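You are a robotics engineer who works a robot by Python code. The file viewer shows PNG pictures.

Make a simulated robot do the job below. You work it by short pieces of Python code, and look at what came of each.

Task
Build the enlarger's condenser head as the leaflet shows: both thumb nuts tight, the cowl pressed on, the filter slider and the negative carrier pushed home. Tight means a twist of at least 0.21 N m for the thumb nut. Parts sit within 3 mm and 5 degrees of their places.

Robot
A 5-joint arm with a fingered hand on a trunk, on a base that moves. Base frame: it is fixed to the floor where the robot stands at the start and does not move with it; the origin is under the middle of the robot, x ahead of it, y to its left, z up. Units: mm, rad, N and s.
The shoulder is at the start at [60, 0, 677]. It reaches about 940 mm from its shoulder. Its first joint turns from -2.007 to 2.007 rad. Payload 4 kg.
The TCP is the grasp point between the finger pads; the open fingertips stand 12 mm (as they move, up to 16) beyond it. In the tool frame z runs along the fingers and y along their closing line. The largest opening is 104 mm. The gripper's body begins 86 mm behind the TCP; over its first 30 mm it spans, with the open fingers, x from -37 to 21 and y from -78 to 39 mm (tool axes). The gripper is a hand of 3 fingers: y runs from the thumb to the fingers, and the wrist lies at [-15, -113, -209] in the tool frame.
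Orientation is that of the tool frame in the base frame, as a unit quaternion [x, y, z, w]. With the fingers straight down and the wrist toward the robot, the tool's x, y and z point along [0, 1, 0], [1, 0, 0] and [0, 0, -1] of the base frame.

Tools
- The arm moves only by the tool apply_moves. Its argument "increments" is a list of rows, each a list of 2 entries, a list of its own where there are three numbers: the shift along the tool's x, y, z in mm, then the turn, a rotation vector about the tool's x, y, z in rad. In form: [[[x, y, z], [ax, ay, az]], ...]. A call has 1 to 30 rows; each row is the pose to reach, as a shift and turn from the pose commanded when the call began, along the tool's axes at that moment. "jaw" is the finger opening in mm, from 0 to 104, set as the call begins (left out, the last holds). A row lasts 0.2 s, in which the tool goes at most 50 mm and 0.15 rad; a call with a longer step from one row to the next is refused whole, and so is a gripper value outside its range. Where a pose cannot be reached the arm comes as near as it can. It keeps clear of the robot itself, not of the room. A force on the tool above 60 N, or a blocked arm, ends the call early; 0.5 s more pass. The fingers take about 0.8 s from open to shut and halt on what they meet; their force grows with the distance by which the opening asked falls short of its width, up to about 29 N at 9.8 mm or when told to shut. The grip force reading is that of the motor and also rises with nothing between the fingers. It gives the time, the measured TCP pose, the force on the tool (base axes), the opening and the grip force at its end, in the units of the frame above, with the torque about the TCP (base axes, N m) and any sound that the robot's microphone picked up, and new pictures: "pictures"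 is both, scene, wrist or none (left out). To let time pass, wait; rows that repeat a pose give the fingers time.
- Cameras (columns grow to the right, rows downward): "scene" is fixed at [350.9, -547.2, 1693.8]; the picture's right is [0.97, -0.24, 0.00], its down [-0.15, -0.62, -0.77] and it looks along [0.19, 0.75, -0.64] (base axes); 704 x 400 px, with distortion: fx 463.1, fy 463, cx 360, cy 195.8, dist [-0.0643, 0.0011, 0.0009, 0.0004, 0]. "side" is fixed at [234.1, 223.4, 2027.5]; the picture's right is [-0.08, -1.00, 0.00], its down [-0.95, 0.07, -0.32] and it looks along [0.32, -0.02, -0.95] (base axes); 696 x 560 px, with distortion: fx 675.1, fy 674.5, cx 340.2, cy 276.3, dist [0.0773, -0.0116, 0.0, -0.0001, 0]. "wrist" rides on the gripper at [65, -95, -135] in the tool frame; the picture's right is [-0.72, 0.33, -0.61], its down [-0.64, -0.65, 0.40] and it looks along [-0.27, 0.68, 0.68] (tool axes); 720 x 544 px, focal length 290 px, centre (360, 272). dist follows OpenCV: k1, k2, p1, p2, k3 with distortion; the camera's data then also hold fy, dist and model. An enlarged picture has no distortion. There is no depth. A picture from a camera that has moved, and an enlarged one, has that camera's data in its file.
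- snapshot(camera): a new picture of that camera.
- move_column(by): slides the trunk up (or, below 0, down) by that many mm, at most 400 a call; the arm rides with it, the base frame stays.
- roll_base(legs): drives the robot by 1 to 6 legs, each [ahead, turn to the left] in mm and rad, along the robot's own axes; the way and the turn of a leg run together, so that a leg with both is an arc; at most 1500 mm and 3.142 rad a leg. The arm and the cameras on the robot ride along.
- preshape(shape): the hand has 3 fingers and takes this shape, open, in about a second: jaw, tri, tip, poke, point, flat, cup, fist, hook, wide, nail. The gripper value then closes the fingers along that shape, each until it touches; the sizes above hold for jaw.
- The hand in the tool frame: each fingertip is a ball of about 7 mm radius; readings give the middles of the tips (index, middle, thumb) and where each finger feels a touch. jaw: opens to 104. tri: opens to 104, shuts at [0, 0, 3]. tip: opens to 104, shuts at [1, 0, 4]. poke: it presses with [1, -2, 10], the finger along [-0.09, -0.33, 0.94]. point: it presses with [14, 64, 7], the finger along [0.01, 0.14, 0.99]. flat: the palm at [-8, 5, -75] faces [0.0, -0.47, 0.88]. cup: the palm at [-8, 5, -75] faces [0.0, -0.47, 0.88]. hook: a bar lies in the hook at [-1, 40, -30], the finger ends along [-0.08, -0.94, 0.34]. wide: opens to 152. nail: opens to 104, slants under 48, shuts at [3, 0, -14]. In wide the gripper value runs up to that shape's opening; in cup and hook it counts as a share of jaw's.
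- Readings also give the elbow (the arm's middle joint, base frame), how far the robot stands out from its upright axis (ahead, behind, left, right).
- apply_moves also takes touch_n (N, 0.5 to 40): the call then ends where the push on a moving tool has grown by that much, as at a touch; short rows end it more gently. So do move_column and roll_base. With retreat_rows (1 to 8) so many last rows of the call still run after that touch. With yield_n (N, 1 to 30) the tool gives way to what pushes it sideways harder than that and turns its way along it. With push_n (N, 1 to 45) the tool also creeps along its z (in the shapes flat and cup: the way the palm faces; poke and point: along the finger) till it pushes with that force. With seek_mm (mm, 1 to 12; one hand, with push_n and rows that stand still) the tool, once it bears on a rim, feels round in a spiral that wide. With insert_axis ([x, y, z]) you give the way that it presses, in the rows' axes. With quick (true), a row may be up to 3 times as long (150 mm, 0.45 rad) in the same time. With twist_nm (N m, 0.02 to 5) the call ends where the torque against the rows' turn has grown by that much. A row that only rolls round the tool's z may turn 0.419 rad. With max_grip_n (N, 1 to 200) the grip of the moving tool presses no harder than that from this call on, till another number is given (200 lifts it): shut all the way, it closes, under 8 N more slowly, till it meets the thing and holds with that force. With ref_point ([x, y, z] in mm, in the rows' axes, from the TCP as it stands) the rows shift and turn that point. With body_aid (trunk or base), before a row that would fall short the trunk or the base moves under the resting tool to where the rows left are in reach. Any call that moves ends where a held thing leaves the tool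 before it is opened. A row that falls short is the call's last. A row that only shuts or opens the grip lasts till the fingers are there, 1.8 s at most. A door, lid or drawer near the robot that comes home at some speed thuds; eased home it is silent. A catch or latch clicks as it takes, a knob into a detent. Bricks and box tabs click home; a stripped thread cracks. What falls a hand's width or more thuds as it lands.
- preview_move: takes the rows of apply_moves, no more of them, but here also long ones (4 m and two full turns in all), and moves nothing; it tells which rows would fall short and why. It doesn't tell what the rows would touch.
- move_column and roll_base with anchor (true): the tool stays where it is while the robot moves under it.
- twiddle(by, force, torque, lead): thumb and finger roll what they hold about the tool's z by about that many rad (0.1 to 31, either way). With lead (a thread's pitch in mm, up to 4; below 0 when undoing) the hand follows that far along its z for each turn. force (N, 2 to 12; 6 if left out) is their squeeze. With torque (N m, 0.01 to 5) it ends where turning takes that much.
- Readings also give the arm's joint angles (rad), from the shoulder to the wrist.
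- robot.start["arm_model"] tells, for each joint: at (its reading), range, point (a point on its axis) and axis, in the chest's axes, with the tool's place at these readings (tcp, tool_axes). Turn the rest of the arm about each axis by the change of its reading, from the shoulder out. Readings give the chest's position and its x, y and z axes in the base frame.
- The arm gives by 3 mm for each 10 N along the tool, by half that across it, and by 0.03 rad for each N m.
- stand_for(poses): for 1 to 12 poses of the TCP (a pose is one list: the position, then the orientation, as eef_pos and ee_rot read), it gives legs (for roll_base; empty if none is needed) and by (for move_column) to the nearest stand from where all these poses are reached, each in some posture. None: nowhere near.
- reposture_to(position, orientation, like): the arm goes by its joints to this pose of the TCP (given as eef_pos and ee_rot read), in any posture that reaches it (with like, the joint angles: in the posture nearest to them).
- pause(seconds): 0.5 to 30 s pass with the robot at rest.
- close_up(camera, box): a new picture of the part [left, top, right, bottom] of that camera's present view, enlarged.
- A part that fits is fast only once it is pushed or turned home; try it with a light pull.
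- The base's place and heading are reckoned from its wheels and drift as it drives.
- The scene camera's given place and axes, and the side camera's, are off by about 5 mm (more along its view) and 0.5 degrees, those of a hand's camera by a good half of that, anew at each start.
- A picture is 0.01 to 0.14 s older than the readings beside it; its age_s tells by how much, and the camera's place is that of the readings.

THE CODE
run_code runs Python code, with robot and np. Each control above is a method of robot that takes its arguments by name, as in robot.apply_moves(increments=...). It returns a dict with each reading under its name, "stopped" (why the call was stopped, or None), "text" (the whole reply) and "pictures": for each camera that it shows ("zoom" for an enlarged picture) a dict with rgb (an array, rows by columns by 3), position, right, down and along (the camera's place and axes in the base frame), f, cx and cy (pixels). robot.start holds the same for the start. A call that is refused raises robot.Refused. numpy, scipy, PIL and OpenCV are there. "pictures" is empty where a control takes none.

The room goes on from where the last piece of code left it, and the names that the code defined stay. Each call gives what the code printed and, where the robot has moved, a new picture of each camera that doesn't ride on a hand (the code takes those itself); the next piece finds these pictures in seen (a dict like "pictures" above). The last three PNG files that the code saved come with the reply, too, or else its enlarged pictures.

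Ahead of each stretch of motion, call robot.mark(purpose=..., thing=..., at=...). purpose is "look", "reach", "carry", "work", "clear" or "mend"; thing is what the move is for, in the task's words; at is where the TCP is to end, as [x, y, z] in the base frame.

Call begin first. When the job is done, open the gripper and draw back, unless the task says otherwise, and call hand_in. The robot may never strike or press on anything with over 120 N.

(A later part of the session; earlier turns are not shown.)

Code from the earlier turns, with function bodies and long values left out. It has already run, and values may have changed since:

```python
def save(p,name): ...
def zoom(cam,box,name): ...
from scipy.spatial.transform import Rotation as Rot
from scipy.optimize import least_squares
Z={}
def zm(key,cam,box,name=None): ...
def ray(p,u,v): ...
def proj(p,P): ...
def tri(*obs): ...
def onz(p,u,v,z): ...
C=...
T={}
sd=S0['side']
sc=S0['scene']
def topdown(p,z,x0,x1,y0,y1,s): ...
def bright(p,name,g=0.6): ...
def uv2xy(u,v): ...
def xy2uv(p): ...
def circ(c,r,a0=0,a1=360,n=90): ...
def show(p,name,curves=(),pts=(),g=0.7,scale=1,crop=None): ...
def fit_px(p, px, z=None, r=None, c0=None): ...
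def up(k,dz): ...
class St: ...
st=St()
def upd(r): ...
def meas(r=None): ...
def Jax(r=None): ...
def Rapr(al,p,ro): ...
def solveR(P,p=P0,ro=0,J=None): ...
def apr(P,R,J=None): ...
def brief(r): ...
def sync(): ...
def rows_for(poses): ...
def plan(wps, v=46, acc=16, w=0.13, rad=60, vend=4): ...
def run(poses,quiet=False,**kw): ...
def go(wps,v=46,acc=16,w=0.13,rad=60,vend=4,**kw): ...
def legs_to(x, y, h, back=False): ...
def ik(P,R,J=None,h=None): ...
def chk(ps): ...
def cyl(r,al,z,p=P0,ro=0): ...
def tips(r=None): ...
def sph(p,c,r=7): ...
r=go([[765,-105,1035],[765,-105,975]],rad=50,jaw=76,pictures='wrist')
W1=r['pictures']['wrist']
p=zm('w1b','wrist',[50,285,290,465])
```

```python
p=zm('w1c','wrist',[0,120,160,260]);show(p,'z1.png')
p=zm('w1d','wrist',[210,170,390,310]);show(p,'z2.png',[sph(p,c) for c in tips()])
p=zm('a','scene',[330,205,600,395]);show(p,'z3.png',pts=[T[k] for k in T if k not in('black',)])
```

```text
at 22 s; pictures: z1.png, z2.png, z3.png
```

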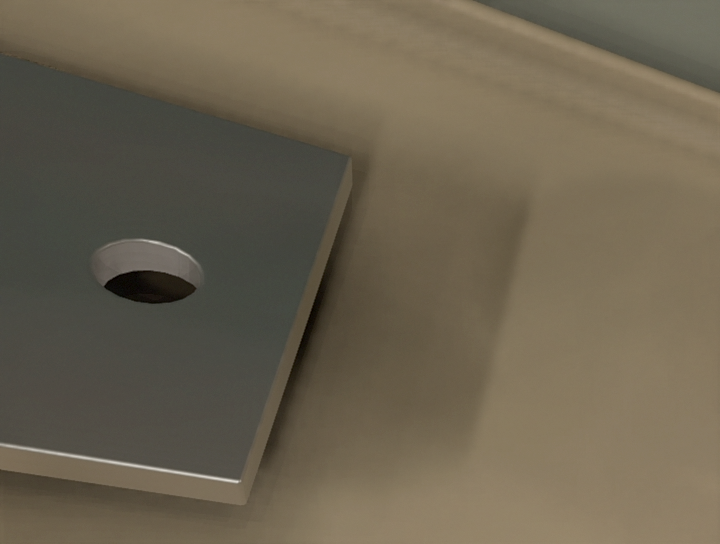

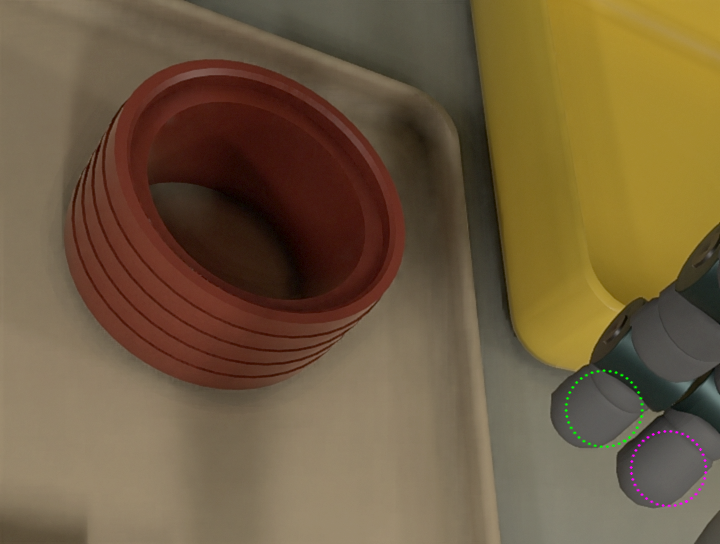

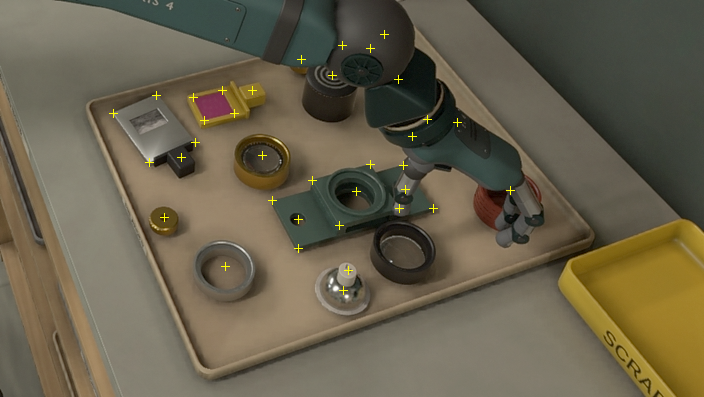

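```python
OBS=[(k,a,u,v) for k,obs in C.items() if k not in('black','fknob','cknob','c1','c2','c3','c4','lamprim') for a,u,v in obs]
for a,d in {'w0a':dict(tFL=(198,192),tBL=(262,43),tBR=(661,193),tFR=(640,324),thL=(282,129),thR=(617,244),cowl=(400,395),nut1=(139,378)),
 'w0b':dict(fwin1=(91,459),fwin2=(185,246),fwin3=(365,257),fwin4=(293,454)),
 'w0c':dict(ghN=(221,450),ghF=(266,90),gNL=(131,499),gNR=(289,505),gFL=(206,38),gFR=(327,71),lamptop=(449,439)),
 'w1b':dict(gFL=(214,61),gFR=(548,93),ghF=(385,151),gbFL=(150,296),gbFR=(559,285)),
 'w1c':dict(tBR=(351,157),tFR=(241,482),thR=(147,271))}.items():
    OBS+=[(k,a,*uv) for k,uv in d.items()]
t0=tips(st.log[0]);t1=tips(st.log[1])
FIX=[(t0[2],'h0_sc',151,240),(t0[1],'h0_sc',510,275),(t0[0],'h0_sc',493,242),(t1[2],'t4_sc2',327,158),(t1[1],'t4_sc2',577,234),(t1[0],'t4_sc2',573,196),(t0[0],'w0f',214,289),(t0[1],'w0f',309,376),(t1[0],'w1d',591,409),(t1[1],'w1d',657,469)]
PLANES=[['tFL','tBL','tBR','tFR','thL','thR'],['ghN','ghF','gNL','gNR','gFL','gFR'],['gbNL','gbNR','gbFL','gbFR'],['fwin1','fwin2','fwin3','fwin4'],['bFL','bFR','bBR'],['postL','postR'],['nut1','nut2']]
def kind(p):
    P=np.array(p['position']); return 'scene' if np.allclose(P,sc['position']) else 'side' if np.allclose(P,sd['position']) else 'wrist'
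CAL={k:np.zeros(6) for k in('scene','side','wrist')}
def corr(p,x):
    M=np.c_[p['right'],p['down'],p['along']];q=dict(p);q['position']=np.array(p['position'])+M@x[:3]
    M=M@Rot.from_rotvec(x[3:]*1e-3).as_matrix();q['right'],q['down'],q['along']=M.T;return q
def cc(p):
    if isinstance(p,str): p=Z[p]
    return corr(p,CAL[kind(p)])
def bundle(verbose=True):
    names=sorted({o[0] for o in OBS});keys=sorted({o[1] for o in OBS}|{o[1] for o in FIX})
    wp=sorted({tuple(np.round(Z[a]['position'],0)) for a in keys if kind(Z[a])=='wrist'});ni=18+6*len(wp)
    def unpack(x):
        cal={k:x[6*i:6*i+6] for i,k in enumerate(CAL)};cams={}
        for a in keys:
            k=kind(Z[a]);d=cal[k]
            if k=='wrist': j=wp.index(tuple(np.round(Z[a]['position'],0)));d=d+x[18+6*j:24+6*j]
            cams[a]=corr(Z[a],d)
        return cal,cams,{n:x[ni+3*i:ni+3*i+3] for i,n in enumerate(names)}
    def res(x):
        cal,cams,X=unpack(x);r=[]
        for n,a,u,v in OBS: r+=list((proj(cams[a],X[n])[0]-[u,v])/1.2)
        for P,a,u,v in FIX:
            c=cams[a];r+=list((proj(c,P)[0]-[u,v])*np.linalg.norm(P-c['position'])/c['f']/1.5)
        for g in PLANES:
            z=np.array([X[n][2] for n in g]);r+=list((z-z.mean())/0.2)
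        for k in cal: r+=list(cal[k]/(np.array([3,3,3,5,5,5]) if k=='wrist' else np.array([4,4,7,8,8,8])))
        r+=list(x[18:ni]/np.tile([.3,.3,.3,1,1,1],len(wp)))
        return np.array(r)
    x0=np.r_[np.concatenate(list(CAL.values())),np.zeros(ni-18),np.concatenate([T[n] for n in names])]
    s=least_squares(res,x0,loss='soft_l1',max_nfev=40);cal,cams,X=unpack(s.x)
    CAL.update({k:v.copy() for k,v in cal.items()})
    if verbose:
        print(CAL,s.x[18:ni]);print('rms',np.sqrt(np.mean(s.fun**2)))
        for i,o in enumerate(OBS):
            if np.abs(s.fun[2*i:2*i+2]).max()>2: print('  big',o,s.fun[2*i:2*i+2])
        print('fix',s.fun[2*len(OBS):2*len(OBS)+2*len(FIX)]*1.5)
    return X
X=bundle()
T0=dict(T)
for k,obs in C.items():
    T[k]=X[k] if k in X else tri(*[(cc(a),u,v) for a,u,v in obs])[0]; print(k,T[k],T[k]-T0[k])
```

```text
{'scene': array([ 2.1 ,  2.87,  4.23,  1.72, -1.64, -3.02]), 'side': array([ 1.51, -0.83,  2.89,  0.73,  2.37,  4.63]), 'wrist': array([2.82, 0.08, 5.51, 1.81, 1.05, 3.11])} [-0.03 -0.11 -0.13  0.36 -0.24  0.42  0.05  0.11  0.17 -0.28  0.28 -0.29]
rms 0.5206701042160193
  big ('gFL', 'w0c', 206, 38) [ 3.64 -0.82]
fix [-0.43 -0.45 -0.05 -1.01  1.11 -1.23  0.66  0.84 -0.76  0.87  0.54  1.33  0.34  0.63  0.22  0.11 -0.81  0.06 -0.73  0.27]
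postL [ 562.7   541.48 1079.08] [ 0.17 -6.01  2.41]
postR [ 576.3   422.64 1079.09] [-0.12 -5.26  2.13]
bFL [511.11 561.2  945.74] [ 0.69 -6.17  3.68]
bFR [529.91 392.61 945.77] [ 0.57 -4.79  2.11]
bBR [628.05 403.73 945.74] [-0.96 -5.82  4.38]
bFRb [530.19 392.98 902.22] [ 0.16 -5.09  3.43]
seat [570.18 482.32 950.36] [ 0.21 -5.85  3.52]
tFL [789.68 181.12 919.53] [-2.99 -5.3   6.51]
tBL [846.65 187.31 919.51] [-4.51 -5.28  7.11]
tBR [862.21  38.38 919.58] [-3.96 -4.15  6.74]
tFR [805.25  32.49 919.51] [-3.62 -4.13  7.35]
thL [820.32 169.57 919.55] [-3.34 -5.04  6.26]
thR [832.51  50.33 919.59] [-3.98 -4.06  6.5 ]
tcol [825.98 109.65 924.77] [-3.65 -4.64  6.5 ]
cowl [742.18 109.61 950.63] [-2.42 -4.46  5.47]
nut1 [733.32 169.9  920.44] [-2.22 -4.8   5.69]
nut2 [518.68  -6.57 920.45] [ 0.11 -2.82  3.41]
ghN [647.64 -37.27 915.49] [-1.47 -3.07  4.23]
ghF [767.5  -28.35 915.44] [-2.82 -3.17  5.74]
gNL [631.08  -8.72 915.34] [-1.33 -2.9   5.61]
gNR [635.12 -67.38 915.38] [-1.72 -3.14  6.41]
gFL [779.91   1.27 915.36] [-3.46 -3.51  6.8 ]
gFR [784.14 -56.02 915.41] [-3.43 -3.14  6.65]
gbNL [672.36  -6.86 932.31] [-1.66 -3.28  4.92]
gbNR [676.76 -63.89 932.28] [-2.06 -2.9   5.74]
gbFL [738.09  -1.86 932.32] [-2.94 -3.58  5.75]
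gbFR [742.08 -59.19 932.28] [-2.9  -3.02  6.15]
gring [708.32 -32.92 936.39] [-2.23 -3.21  5.6 ]
red [855.62 -69.56 938.99] [-4.75 -3.22  7.29]
black [ 761.93 -107.64  929.14] [-3.4  -2.73  6.71]
brass [635.89  37.78 928.96] [-1.19 -3.47  4.63]
spacer [558.68 -73.98 920.44] [-0.51 -2.54  4.25]
lamptop [ 661.39 -116.73  940.84] [-2.15 -2.4   5.35]
lamprim [ 661.82 -116.94  907.69] [-1.96 -2.46  5.91]
fwin1 [594.37 146.83 913.8 ] [-0.65 -3.97  3.76]
fwin2 [630.16 149.4  913.76] [-0.81 -4.07  4.22]
fwin3 [632.44 113.53 913.7 ] [-0.68 -4.05  4.79]
fwin4 [596.91 111.03 913.72] [-0.33 -3.87  4.2 ]
fknob [660.02 134.02 922.11] [-1.28 -4.2   4.73]
c1 [501.99 146.33 912.06] [ 0.4  -3.59  3.11]
c2 [555.94 162.11 912.18] [-0.08 -3.92  3.67]
c3 [578.61  84.69 912.86] [-0.44 -3.58  4.07]
c4 [522.92  69.35 912.85] [ 0.1  -3.28  3.49]
cknob [555.31  60.17 922.35] [-0.24 -3.35  3.77]
at 22 s; pictures: none, as the robot has not moved
```

```python
def fit_multi(obs,r,c0,fixz=False,freer=False):
    # obs: list of (cam, pixels) on one horizontal circle
    def f(x):
        z=c0[2] if fixz else x[2]; rr=x[3] if freer else r; out=[]
        for p,px in obs:
            P=np.array([onz(p,u,v,z) for u,v in px]); out+=list(np.hypot(P[:,0]-x[0],P[:,1]-x[1])-rr)
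        return out+[(x[2]-c0[2])*0.01,(x[3]-r)*0.01]
    s=least_squares(f,[*c0,r]); print('fit',s.x,'maxres %.2f'%np.abs(s.fun).max()); return s.x[:3]
o1=(cc('w1a'),[(300,162),(122,380),(425,240),(415,485),(165,510),(225,185)]);o2=(cc('t4_sc2'),[(263,240),(413,268),(325,192),(352,312)])
fit_multi([o1],29,[735,-105,929]);fit_multi([o2],29,[735,-105,929],fixz=True)
T['black']=fit_multi([o1,o2],29,[735,-105,929])
c=T['black']
show(cc('w1a'),'z1.png',[circ(c,29),circ(c-[0,0,20],29)])
show(cc('t4_sc2'),'z2.png',[circ(c,29),circ(c-[0,0,20],29)])
R=solveR(c)
for t in [[6,43,4],[-11,43,4],[0,-44,2]]: print(c+R@t-[0,0,6])
```

```text
fit [729.81 -98.55 926.36  29.  ] maxres 0.32
fit [729.8  -97.06 929.    29.  ] maxres 1.42
fit [729.57 -97.24 928.98  29.  ] maxres 1.64
[ 770.06 -112.92  918.98]
[ 761.79 -127.77  918.98]
[691.13 -75.83 920.98]
at 22 s; pictures: z1.png, z2.png
```

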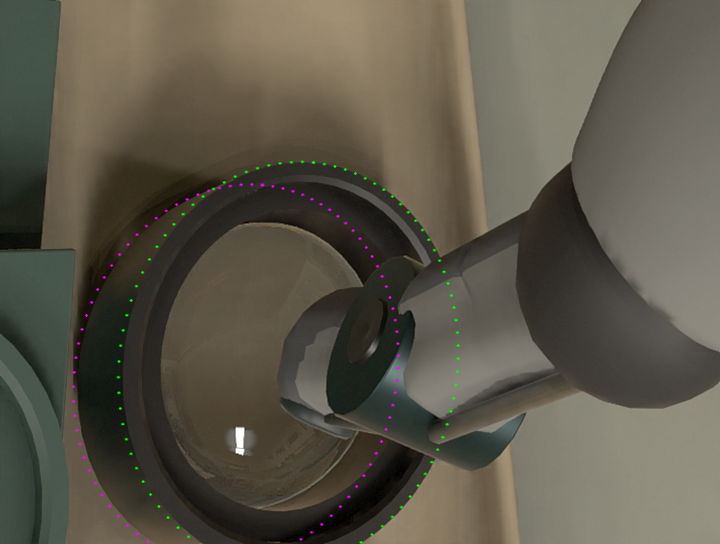

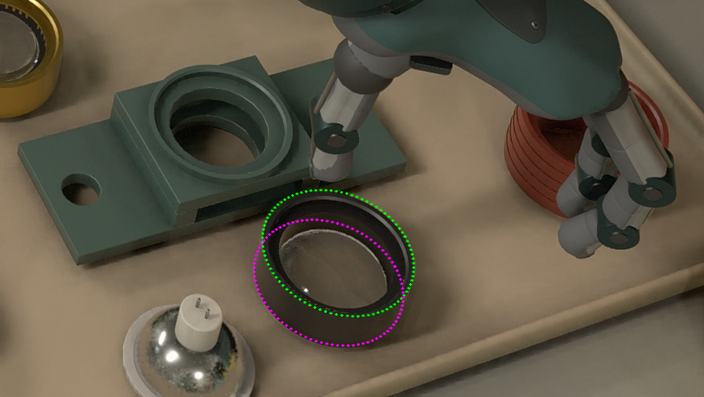

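```python
Pm,Rm=meas()
def f(x): return np.r_[proj(cc('t4_sc2'),Pm+Rm@[-0.5-x[2],x[0],x[1]])[0]-[337,139],(proj(cc('w1a'),Pm+Rm@[-0.5+x[2],x[0],x[1]])[0]-[368,330])/2]
s=least_squares(f,[-50,-15,9]);print('thumb joint y,z,halfwidth',s.x,s.fun)
for nm,uv,xx in [('mid DIP',(621,238),-20),('mid PIP',(653,196),-20),('thumb MCP',(360,65),0)]:
    s=least_squares(lambda x:proj(cc('t4_sc2'),Pm+Rm@[xx,x[0],x[1]])[0]-uv,[0,0]);print(nm,s.x)
```

```text
thumb joint y,z,halfwidth [-49.37 -19.84   9.75] [-6.24  3.7   3.52 -1.74]
mid DIP [ 56.52 -11.3 ]
mid PIP [ 60.53 -38.13]
thumb MCP [-45.52 -54.3 ]
at 22 s; pictures: none, as the robot has not moved
```

```python
def syncp(): st.P=meas()[0]
def hold(n=1,**kw): return run([(st.P,st.R)]*n,**kw)
def tcp_for(c,off,z=None):
    # TCP so that point c lies at tool offset off (x,y)
    P=np.array([c[0],c[1],c[2] if z is None else z],float);R=solveR(P);return P-R@np.array([off[0],off[1],0.])
syncp()
G=tcp_for(T['black'],(-1,0),925.5);print(G)
robot.mark(purpose='reach',thing='black lens cell',at=G.tolist())
r=go([G+[0,0,24],G],v=20,acc=10,rad=14,vend=3,jaw=70,touch_n=6,pictures='wrist')
p=zm('a','scene',[440,285,545,352]);show(cc(p),'z1.png',[sph(cc(p),c) for c in tips()])
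show(cc(r['pictures']['wrist']),'z2.png',[circ(T['black'],29)],crop=(200,200,500,450),scale=3)
```

```text
[730.06 -96.36 925.5 ]
stopped None | time_s 24.7 | eef_pos [729.2, -95.2, 925.6] | ft_force [-0.7, -0.3, -0.6] | torque [-0.01, -0.01, -0.01] | gripper_width 69.9 | grip_force 0.1 | fingertips [[7.0, 41.6, 3.5], [-11.0, 42.6, 3.6], [0.4, -43.7, 3.4]]
    {"joints allow a turn about the tool's z of": [0.0, 0.0]}
   meas-cmd [-0.86  1.16  0.1 ] [0.08 0.31 0.22] q [1.447, 0.873, 0.0, 1.119, 0.0, 0.511, -0.003]
at 25 s; pictures: scene, side, z1.png, z2.png
```

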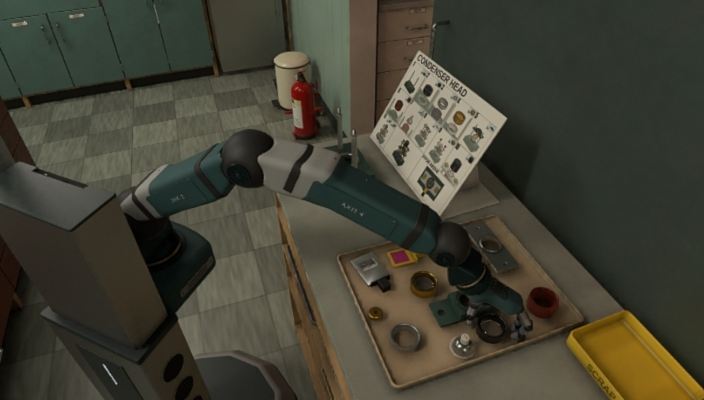

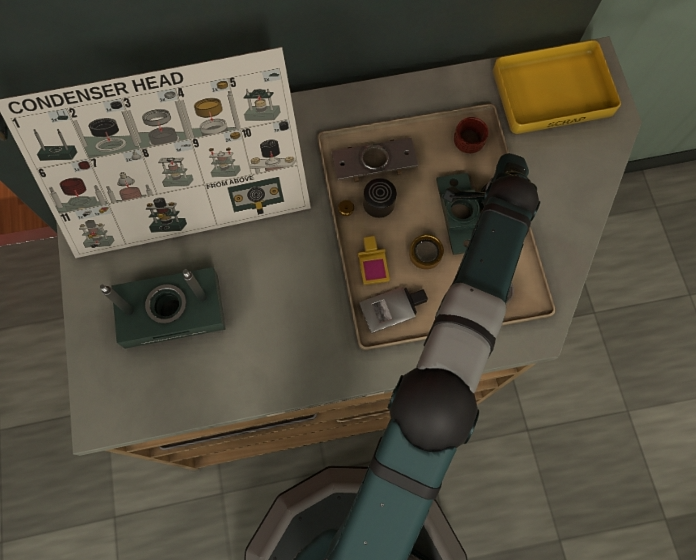

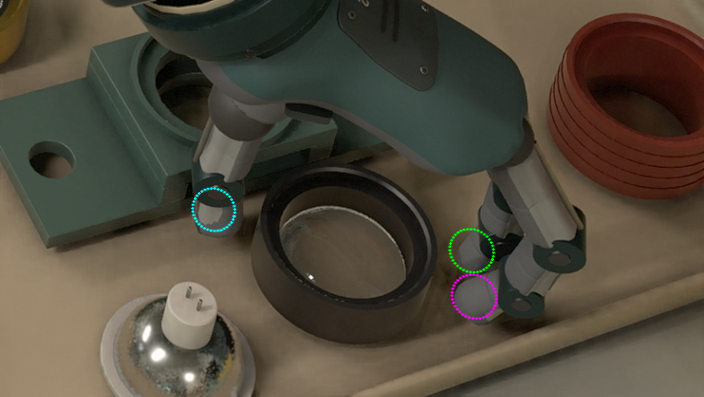

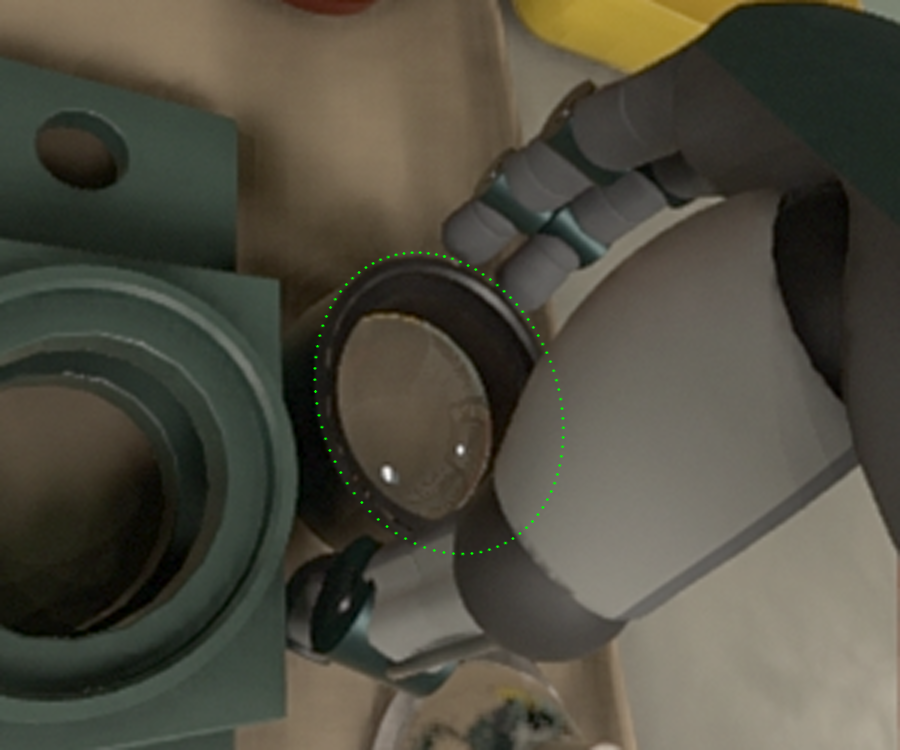

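```python
r=hold(1,jaw=0,max_grip_n=14,pictures='wrist')
print(r['text'])
p=zm('a','scene',[440,285,545,352]);show(cc(p),'z1.png',[sph(cc(p),c) for c in tips()]+[circ(T['black'],29)])
p=zm('wg','wrist',[280,265,410,400]);show(cc(p),'z2.png',[circ(T['black'],29)])
```

```text
stopped None | time_s 26.0 | eef_pos [729.4, -95.2, 926.0] | ft_force [0.7, 0.2, -0.4] | torque [-0.01, -0.01, -0.01] | gripper_width 53.7 | grip_force 9.3 | fingertips [[5.5, 31.2, 3.5], [-10.8, 33.1, 5.0], [0.1, -37.0, 3.2]]
    {'mean force': [-0.25, -0.18, -0.04], 'touch': [[4.2, 26.5, 4.1], None, [-0.7, -31.3, 3.0]], "joints allow a turn about the tool's z of": [0.0, 0.0]}
   meas-cmd [-0.66  1.16  0.5 ] [0.08 0.31 0.22] q [1.447, 0.871, 0.0, 1.119, 0.0, 0.511, -0.003]
time_s: 26.0
eef_pos: [729.4, -95.2, 926.0]
ee_rot: [0.861, 0.509, -0.002, -0.002]
ft_force: [0.7, 0.2, -0.4]
mean force: [-0.25, -0.18, -0.04]
torque: [-0.01, -0.01, -0.01]
gripper_width: 53.7
grip_force: 9.3
shape: jaw
fingertips: [[5.5, 31.2, 3.5], [-10.8, 33.1, 5.0], [0.1, -37.0, 3.2]]
touch: [[4.2, 26.5, 4.1], -, [-0.7, -31.3, 3.0]]
joint angles: [1.447, 0.871, 0.0, 1.119, 0.0, 0.511, -0.003]
elbow: [328.6, 107.1, 1247.7]
joints allow a turn about the tool's z of: [0.0, 0.0]
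trunk travel left (down, up): [-570.0, 420.0]
robot x, y, heading: [41.2, 203.4, 0.944]
stands out: [286.0, 286.0, 326.0, 796.0]
chest position: [44.3, 199.0, 1056.1]
chest axes: [[0.5892, 0.808, 0.0], [-0.808, 0.5892, 0.0002], [0.0002, -0.0001, 1.0]]
at 26 s; pictures: scene, side, z1.png, z2.png
```

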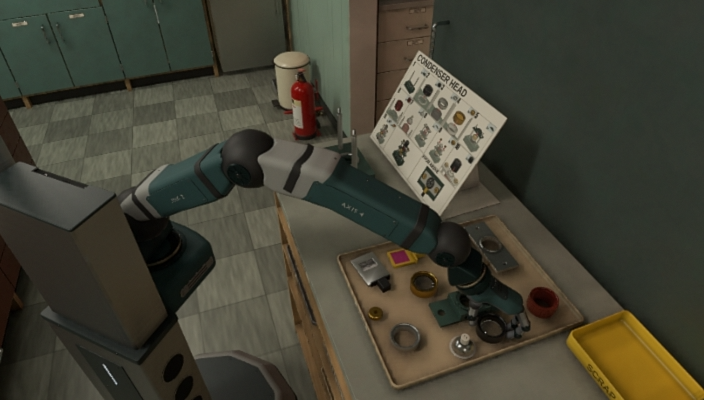

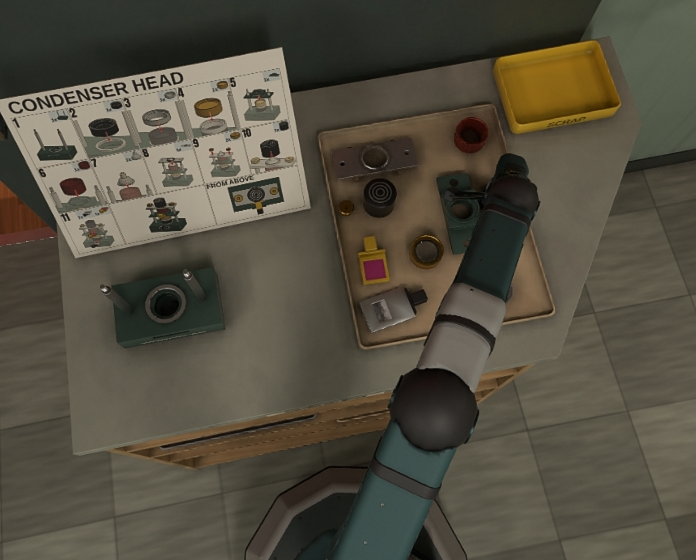

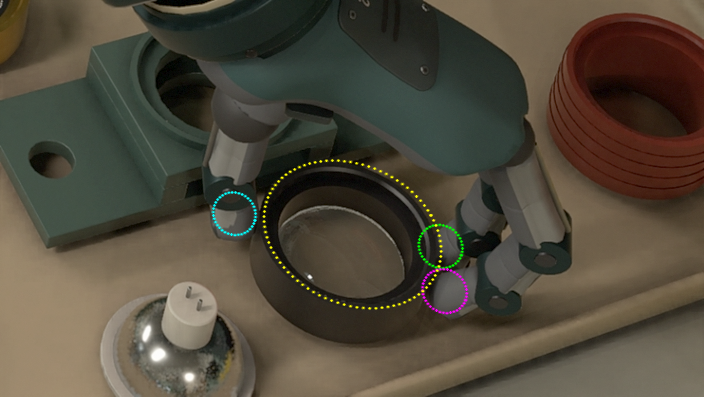

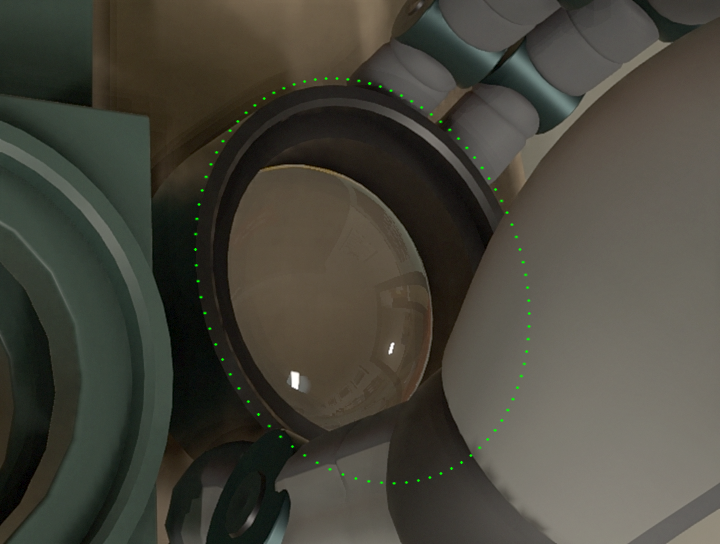

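```python
syncp()
H=tcp_for(T['seat'],(-1,-2.5),990)
robot.mark(purpose='carry',thing='black lens cell',at=[H[0],H[1],963])
wps=[st.P+[0,0,90],[610,350,1140],[H[0],H[1],1135],H]
ps=plan(wps,rad=[70,120,35],v=45,acc=12); chk(ps)
for P,R in ps[-14:]: print(P)
r=run(ps,pictures='wrist')
p=zm('s2','scene',[290,95,420,195]);show(cc(p),'z1.png',[circ(T['seat'],33)]+[sph(cc(p),c) for c in tips()],scale=1.5)
show(cc(r['pictures']['wrist']),'z2.png',[circ(T['seat'],33)],pts=[T[k] for k in('postL','postR','bFL','bFR','bBR')],scale=1.5)
```

```text
n 23 qmin [ 0.52  0.1   1.09  0.3  -0.  ] qmax [1.45 0.86 1.93 0.7  0.  ] True
[ 656.83  175.37 1091.36]
[ 646.01  215.74 1102.61]
[ 635.16  256.15 1113.71]
[ 624.18  296.84 1123.55]
[ 613.01  337.9  1131.43]
[ 601.6   379.33 1136.53]
[ 589.94  420.98 1137.36]
[ 578.22  462.46 1134.46]
[ 572.06  484.22 1101.58]
[ 572.06  484.25 1060.79]
[ 572.06  484.25 1029.24]
[ 572.06  484.25 1006.93]
[572.06 484.25 993.85]
[572.06 484.25 990.  ]
stopped None | time_s 31.1 | eef_pos [570.9, 483.8, 991.4] | ft_force [-0.7, -0.1, -0.8] | torque [-0.02, -0.01, 0.02] | gripper_width 48.7 | grip_force 14.0 | fingertips [[5.5, 31.2, 3.5], [-11.2, 31.9, 4.8], [-0.1, -35.0, 2.9]]
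    {'touch': [[5.1, 27.3, 4.4], [-10.3, 26.2, 3.6], [0.1, -30.0, 3.3]], "joints allow a turn about the tool's z of": [0.0, 0.0]}
   meas-cmd [-1.16 -0.45  1.4 ] [-0.19  0.12 -0.01] q [0.52, 0.258, 0.0, 1.93, 0.0, 0.311, 0.0]
at 31 s; pictures: scene, side, z1.png, z2.png
```

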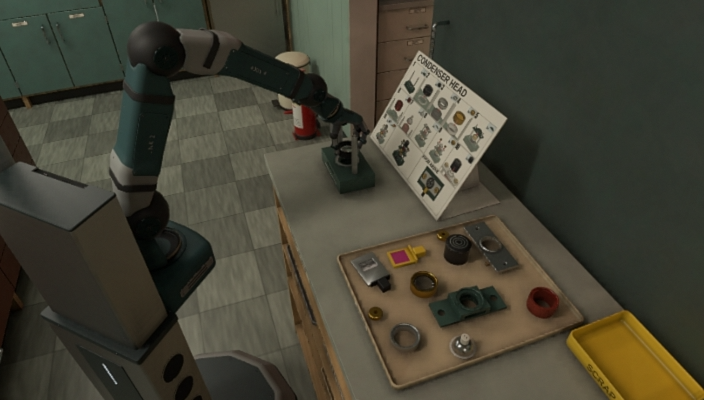

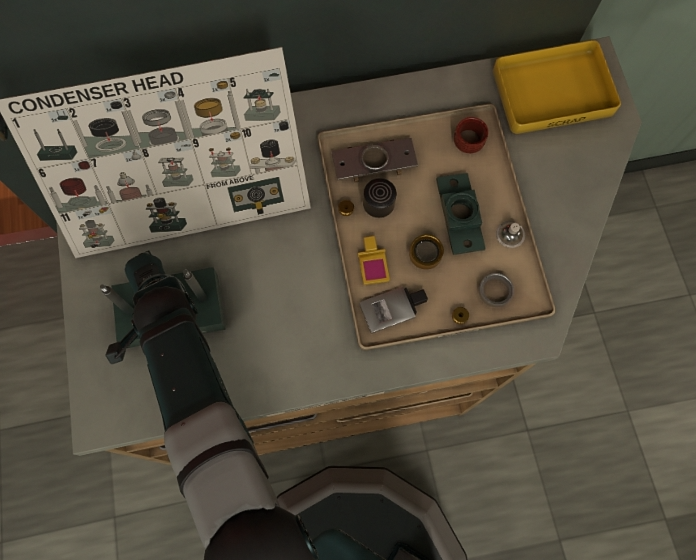

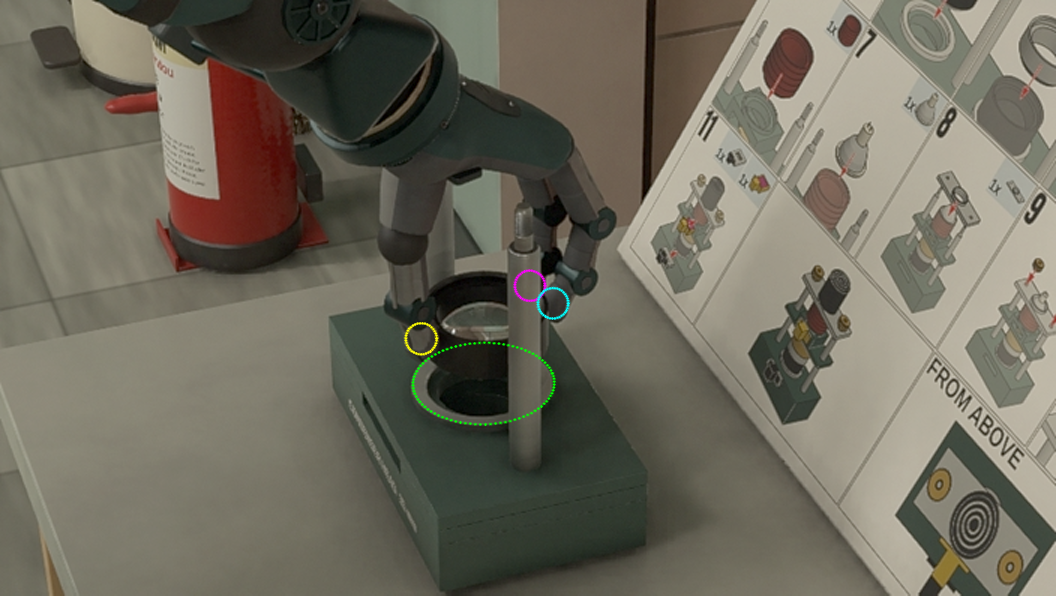

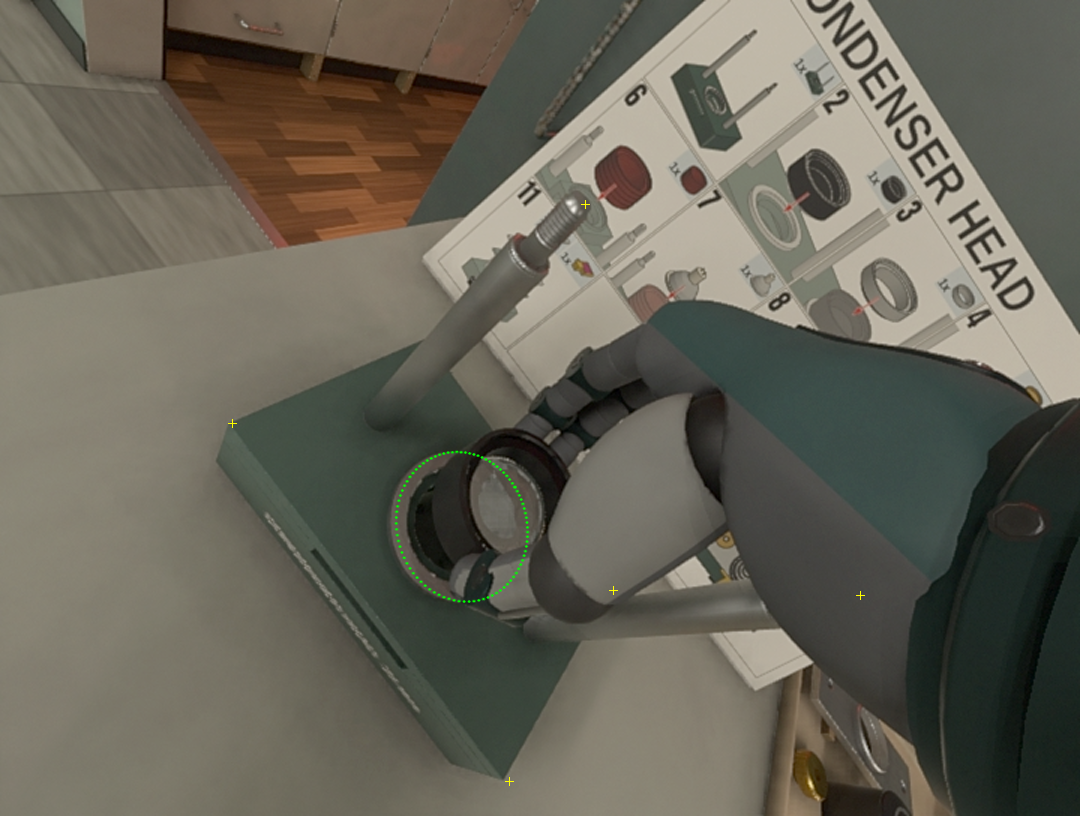

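```python
p=zm('w2a','wrist',[245,275,405,415]);show(p,'z1.png',scale=1.4)
p=zm('w2b','wrist',[130,110,410,320]);show(p,'z2.png')
p=zm('w2c','wrist',[195,350,425,530]);show(p,'z3.png')
print(Z['w2a']['f'])
```

```text
1127.1
at 31 s; pictures: z1.png, z2.png, z3.png
```

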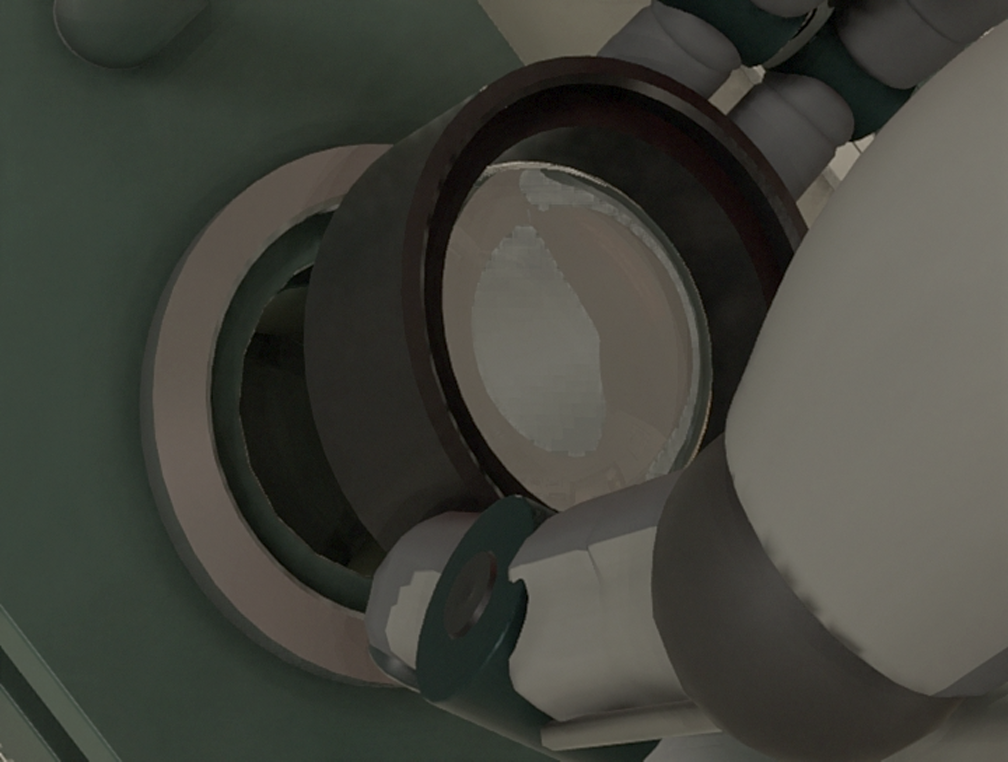

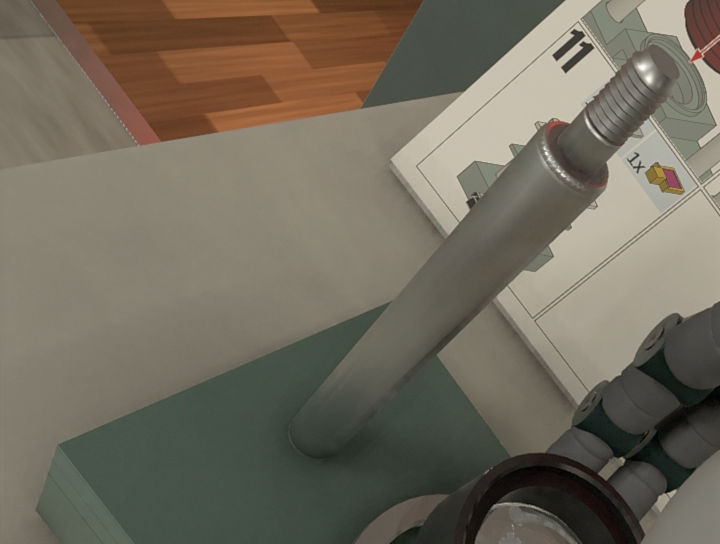

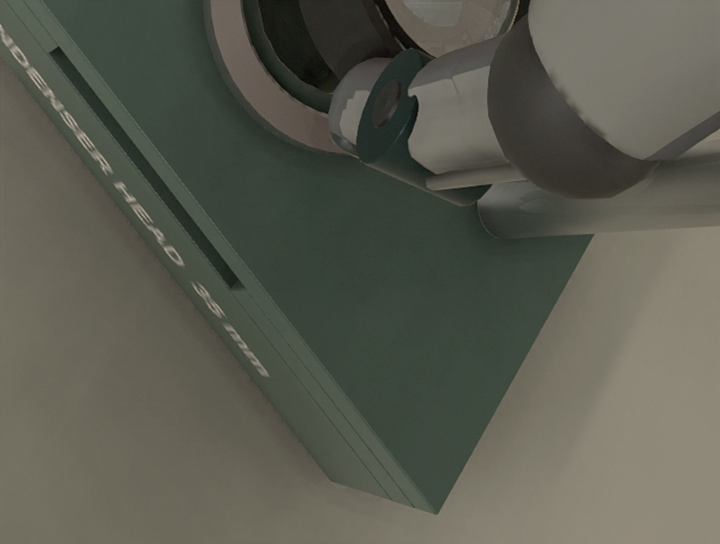

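```python
OBS+=[('postL','w2b',661,62),('bFL','w2b',59,445),('bFLb','w2b',37,511),('bFR','w2c',437,514),('bFRb','w2c',332,481),('bFLb','base_sd',148,486)]
T['bFLb']=T['bFL']-[0,0,44];PLANES.append(['bFLb','bFRb'])
X=bundle();T.update(X)
for k in ['postL','postR','bFL','bFR','bBR','bFLb','bFRb','seat','brass','spacer','thL','thR']: print(k,T[k])
def s14(px,s=1.4): return [((u+0.5)/s-0.5,(v+0.5)/s-0.5) for u,v in px]
def fit_cyl(obs,c0,tilt_sig=0.03,zsig=None,n0=(0,0)):
    # obs: (cam,pixels,radius,depth below c); returns centre and axis
    def ax(x): n=np.array([x[3],x[4],1.]);return n/np.linalg.norm(n)
    def f(x):
        n=ax(x);out=[]
        for p,px,r,dz in obs:
            c=x[:3]-n*dz
            for u,v in px:
                o,d=ray(p,u,v);P=o+d*((c-o)@n)/(d@n);out.append((np.linalg.norm(P-c)-r)/0.25)
        out+=[(x[3]-n0[0])/tilt_sig,(x[4]-n0[1])/tilt_sig]
        if zsig: out.append((x[2]-c0[2])/zsig)
        return out
    s=least_squares(f,[*c0,*n0]);Cv=np.linalg.inv(s.jac.T@s.jac);print('cyl',s.x[:3],'tilt deg',np.degrees(s.x[3:]),'sd',np.sqrt(np.diag(Cv))[:3],'maxres %.2f'%(np.abs(s.fun).max()*.25));return s.x[:3],ax(s.x)
def circn(c,n,r,k=90):
    a=np.cross([0,1,0],n);a/=np.linalg.norm(a);b=np.cross(n,a);t=np.linspace(0,2*np.pi,k);return c+r*(np.outer(np.cos(t),a)+np.outer(np.sin(t),b))
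w=cc('w2a')
seat,_=fit_cyl([(w,s14([(152,400),(370,144),(230,205),(215,590),(330,672)]),33,0),(cc('base_sd'),[(248,260),(450,256),(348,164),(348,356)],33,0)],T['seat'],tilt_sig=1e-4)
print('post mid',(T['postL']+T['postR'])/2,'box mid',(T['bFL']+T['bBR'])/2)
c,n=fit_cyl([(w,s14([(590,56),(402,290),(480,92),(800,215),(450,455),(700,97)]),29,0),(w,s14([(304,330),(345,200),(350,500)]),29,20)],meas()[0]+[0,0,2],zsig=1.0)
Pm,Rm=meas();print('in tool',Rm.T@(c-Pm))
show(w,'z1.png',[circn(c,n,29),circn(c-20*n,n,29),circ(seat,33),circ(seat,26)],scale=1.4)
show(cc('s2'),'z2.png',[circn(c,n,29),circn(c-20*n,n,29),circ(seat,33)],scale=4,crop=(240,150,420,310))
```

```text
{'scene': array([ 2.14,  2.43,  2.9 ,  1.15, -2.29, -3.68]), 'side': array([-0.04, -0.43,  1.54,  0.57,  3.63,  3.62]), 'wrist': array([ 3.14,  0.17,  5.36,  2.11, -0.17,  2.08])} [ 0.05  0.02  0.01  0.2  -0.12 -0.22 -0.06 -0.12 -0.24  0.19 -0.25  0.66  0.04  0.1   0.27 -0.32  0.38 -0.27]
rms 0.5275075395346333
  big ('gFL', 'w0c', 206, 38) [ 3.77 -0.81]
fix [-0.06 -0.41  0.17 -0.89  1.36 -1.11  0.69  0.62 -0.9   0.69  0.42  1.17  0.31  0.59  0.17  0.06 -0.9   0.02 -0.82  0.25]
postL [ 561.73  542.21 1079.28]
postR [ 575.46  423.1  1079.25]
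bFL [510.48 561.65 944.61]
bFR [529.15 393.34 944.58]
bBR [627.64 404.32 944.61]
bFLb [510.1  561.23 902.02]
bFRb [529.12 393.14 902.02]
seat [569.38 482.76 949.95]
brass [635.58  37.7  928.72]
spacer [558.35 -74.31 920.26]
thL [820.07 169.78 919.32]
thR [832.42  50.45 919.36]
cyl [569.26 482.95 948.31] tilt deg [-0. -0.] sd [0.33 0.17 0.86] maxres 0.50
post mid [ 568.6   482.65 1079.27] box mid [569.06 482.98 944.61]
cyl [571.18 480.71 992.52] tilt deg [ 1.32 -0.4 ] sd [0.46 0.17 0.66] maxres 0.22
in tool [-2.94 -1.01 -1.11]
at 31 s; pictures: z1.png, z2.png
```

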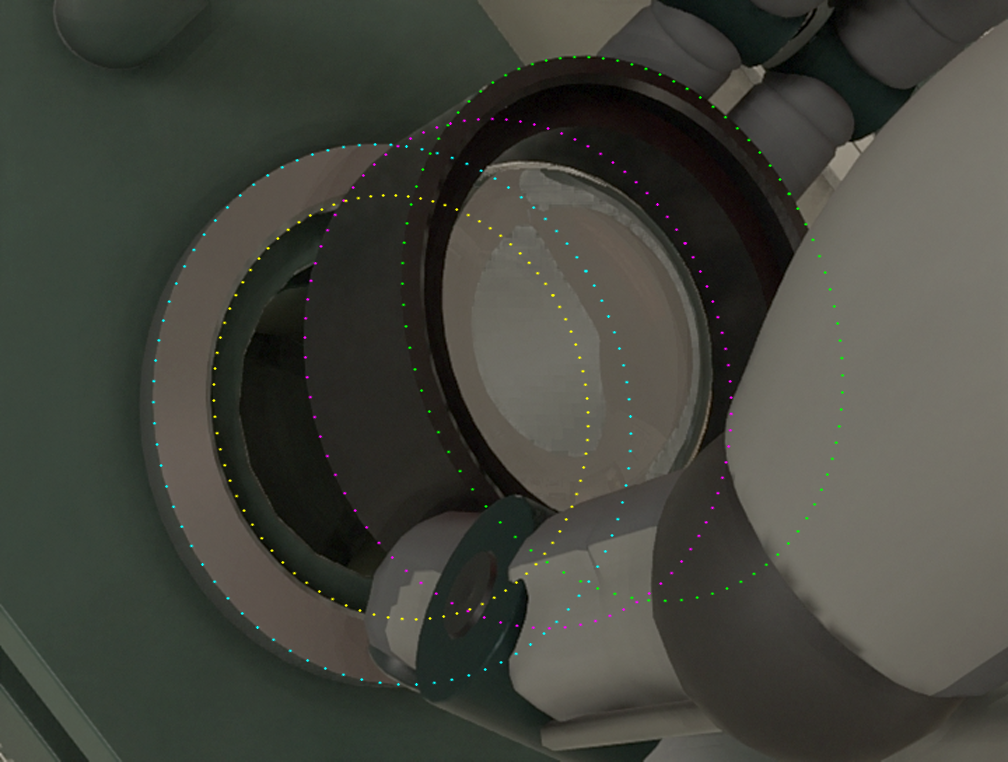

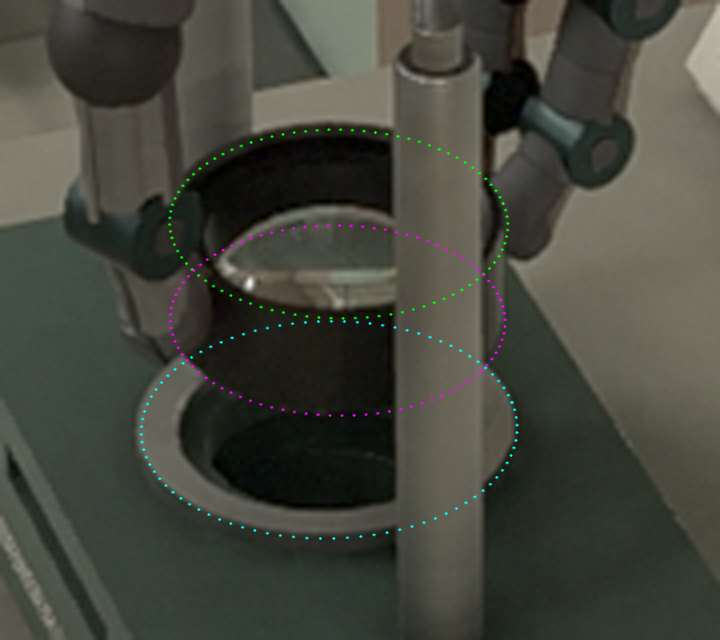

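```python
AX=np.array([569.1,482.9]);ZSEAT=948.3
syncp()
def line(ds): return [(st.P+np.array(d,float),solveR(st.P+np.array(d,float),*apr(st.P,st.R)[1:])) for d in ds]
b=c-20*n; d=AX-b[:2]; print(d, 'expected TCP z',meas()[0][2]-(b[2]-ZSEAT))
r=run(line([[*(d*0.6),-5],[*d,-10],[*d,-15],[*d,-18],[*d,-20.5],[*d,-22.5],[*d,-24.5],[*d,-26.5]]),touch_n=4,pictures='wrist')
p=zm('w3a','wrist',[245,275,405,415]);cs=np.r_[AX,ZSEAT]
show(cc(p),'z1.png',[circ(cs+[0,0,20],29),circ(cs,29),circ(cs,33)],scale=1.4)
p=zm('s3','scene',[290,115,406,185]);show(cc(p),'z2.png',[circ(cs+[0,0,20],29),circ(cs,29),circ(cs,33)],scale=3,crop=(220,150,460,360))
```

```text
[-1.62  2.05] expected TCP z 967.172036155484
stopped stopped in row 8: the force on the tool changed by as much as was asked; the commanded pose now lies on the row's line, as far along as the tool got | time_s 33.6 | eef_pos [570.1, 485.5, 965.3] | ft_force [-0.3, 0.2, 1.1] | torque [0.0, 0.05, 0.03] | gripper_width 49.0 | grip_force 13.9 | fingertips [[6.0, 29.9, 3.9], [-10.5, 29.3, 3.5], [-0.1, -35.0, 2.9]]
    {'touch': [[6.0, 25.3, 3.8], [-9.0, 26.6, 2.8], [0.9, -29.6, 2.5]], "joints allow a turn about the tool's z of": [0.0, 0.0], 'stopped in row 8': "the force on the tool changed by as much as was asked; the commanded pose now lies on the row's line, as far along as the tool got"}
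   meas-cmd [ 0.82 -0.35  0.4 ] [-0.12  0.22 -0.28] q [0.517, 0.297, 0.0, 1.958, 0.0, 0.244, 0.003]
at 34 s; pictures: scene, side, z1.png, z2.png
```

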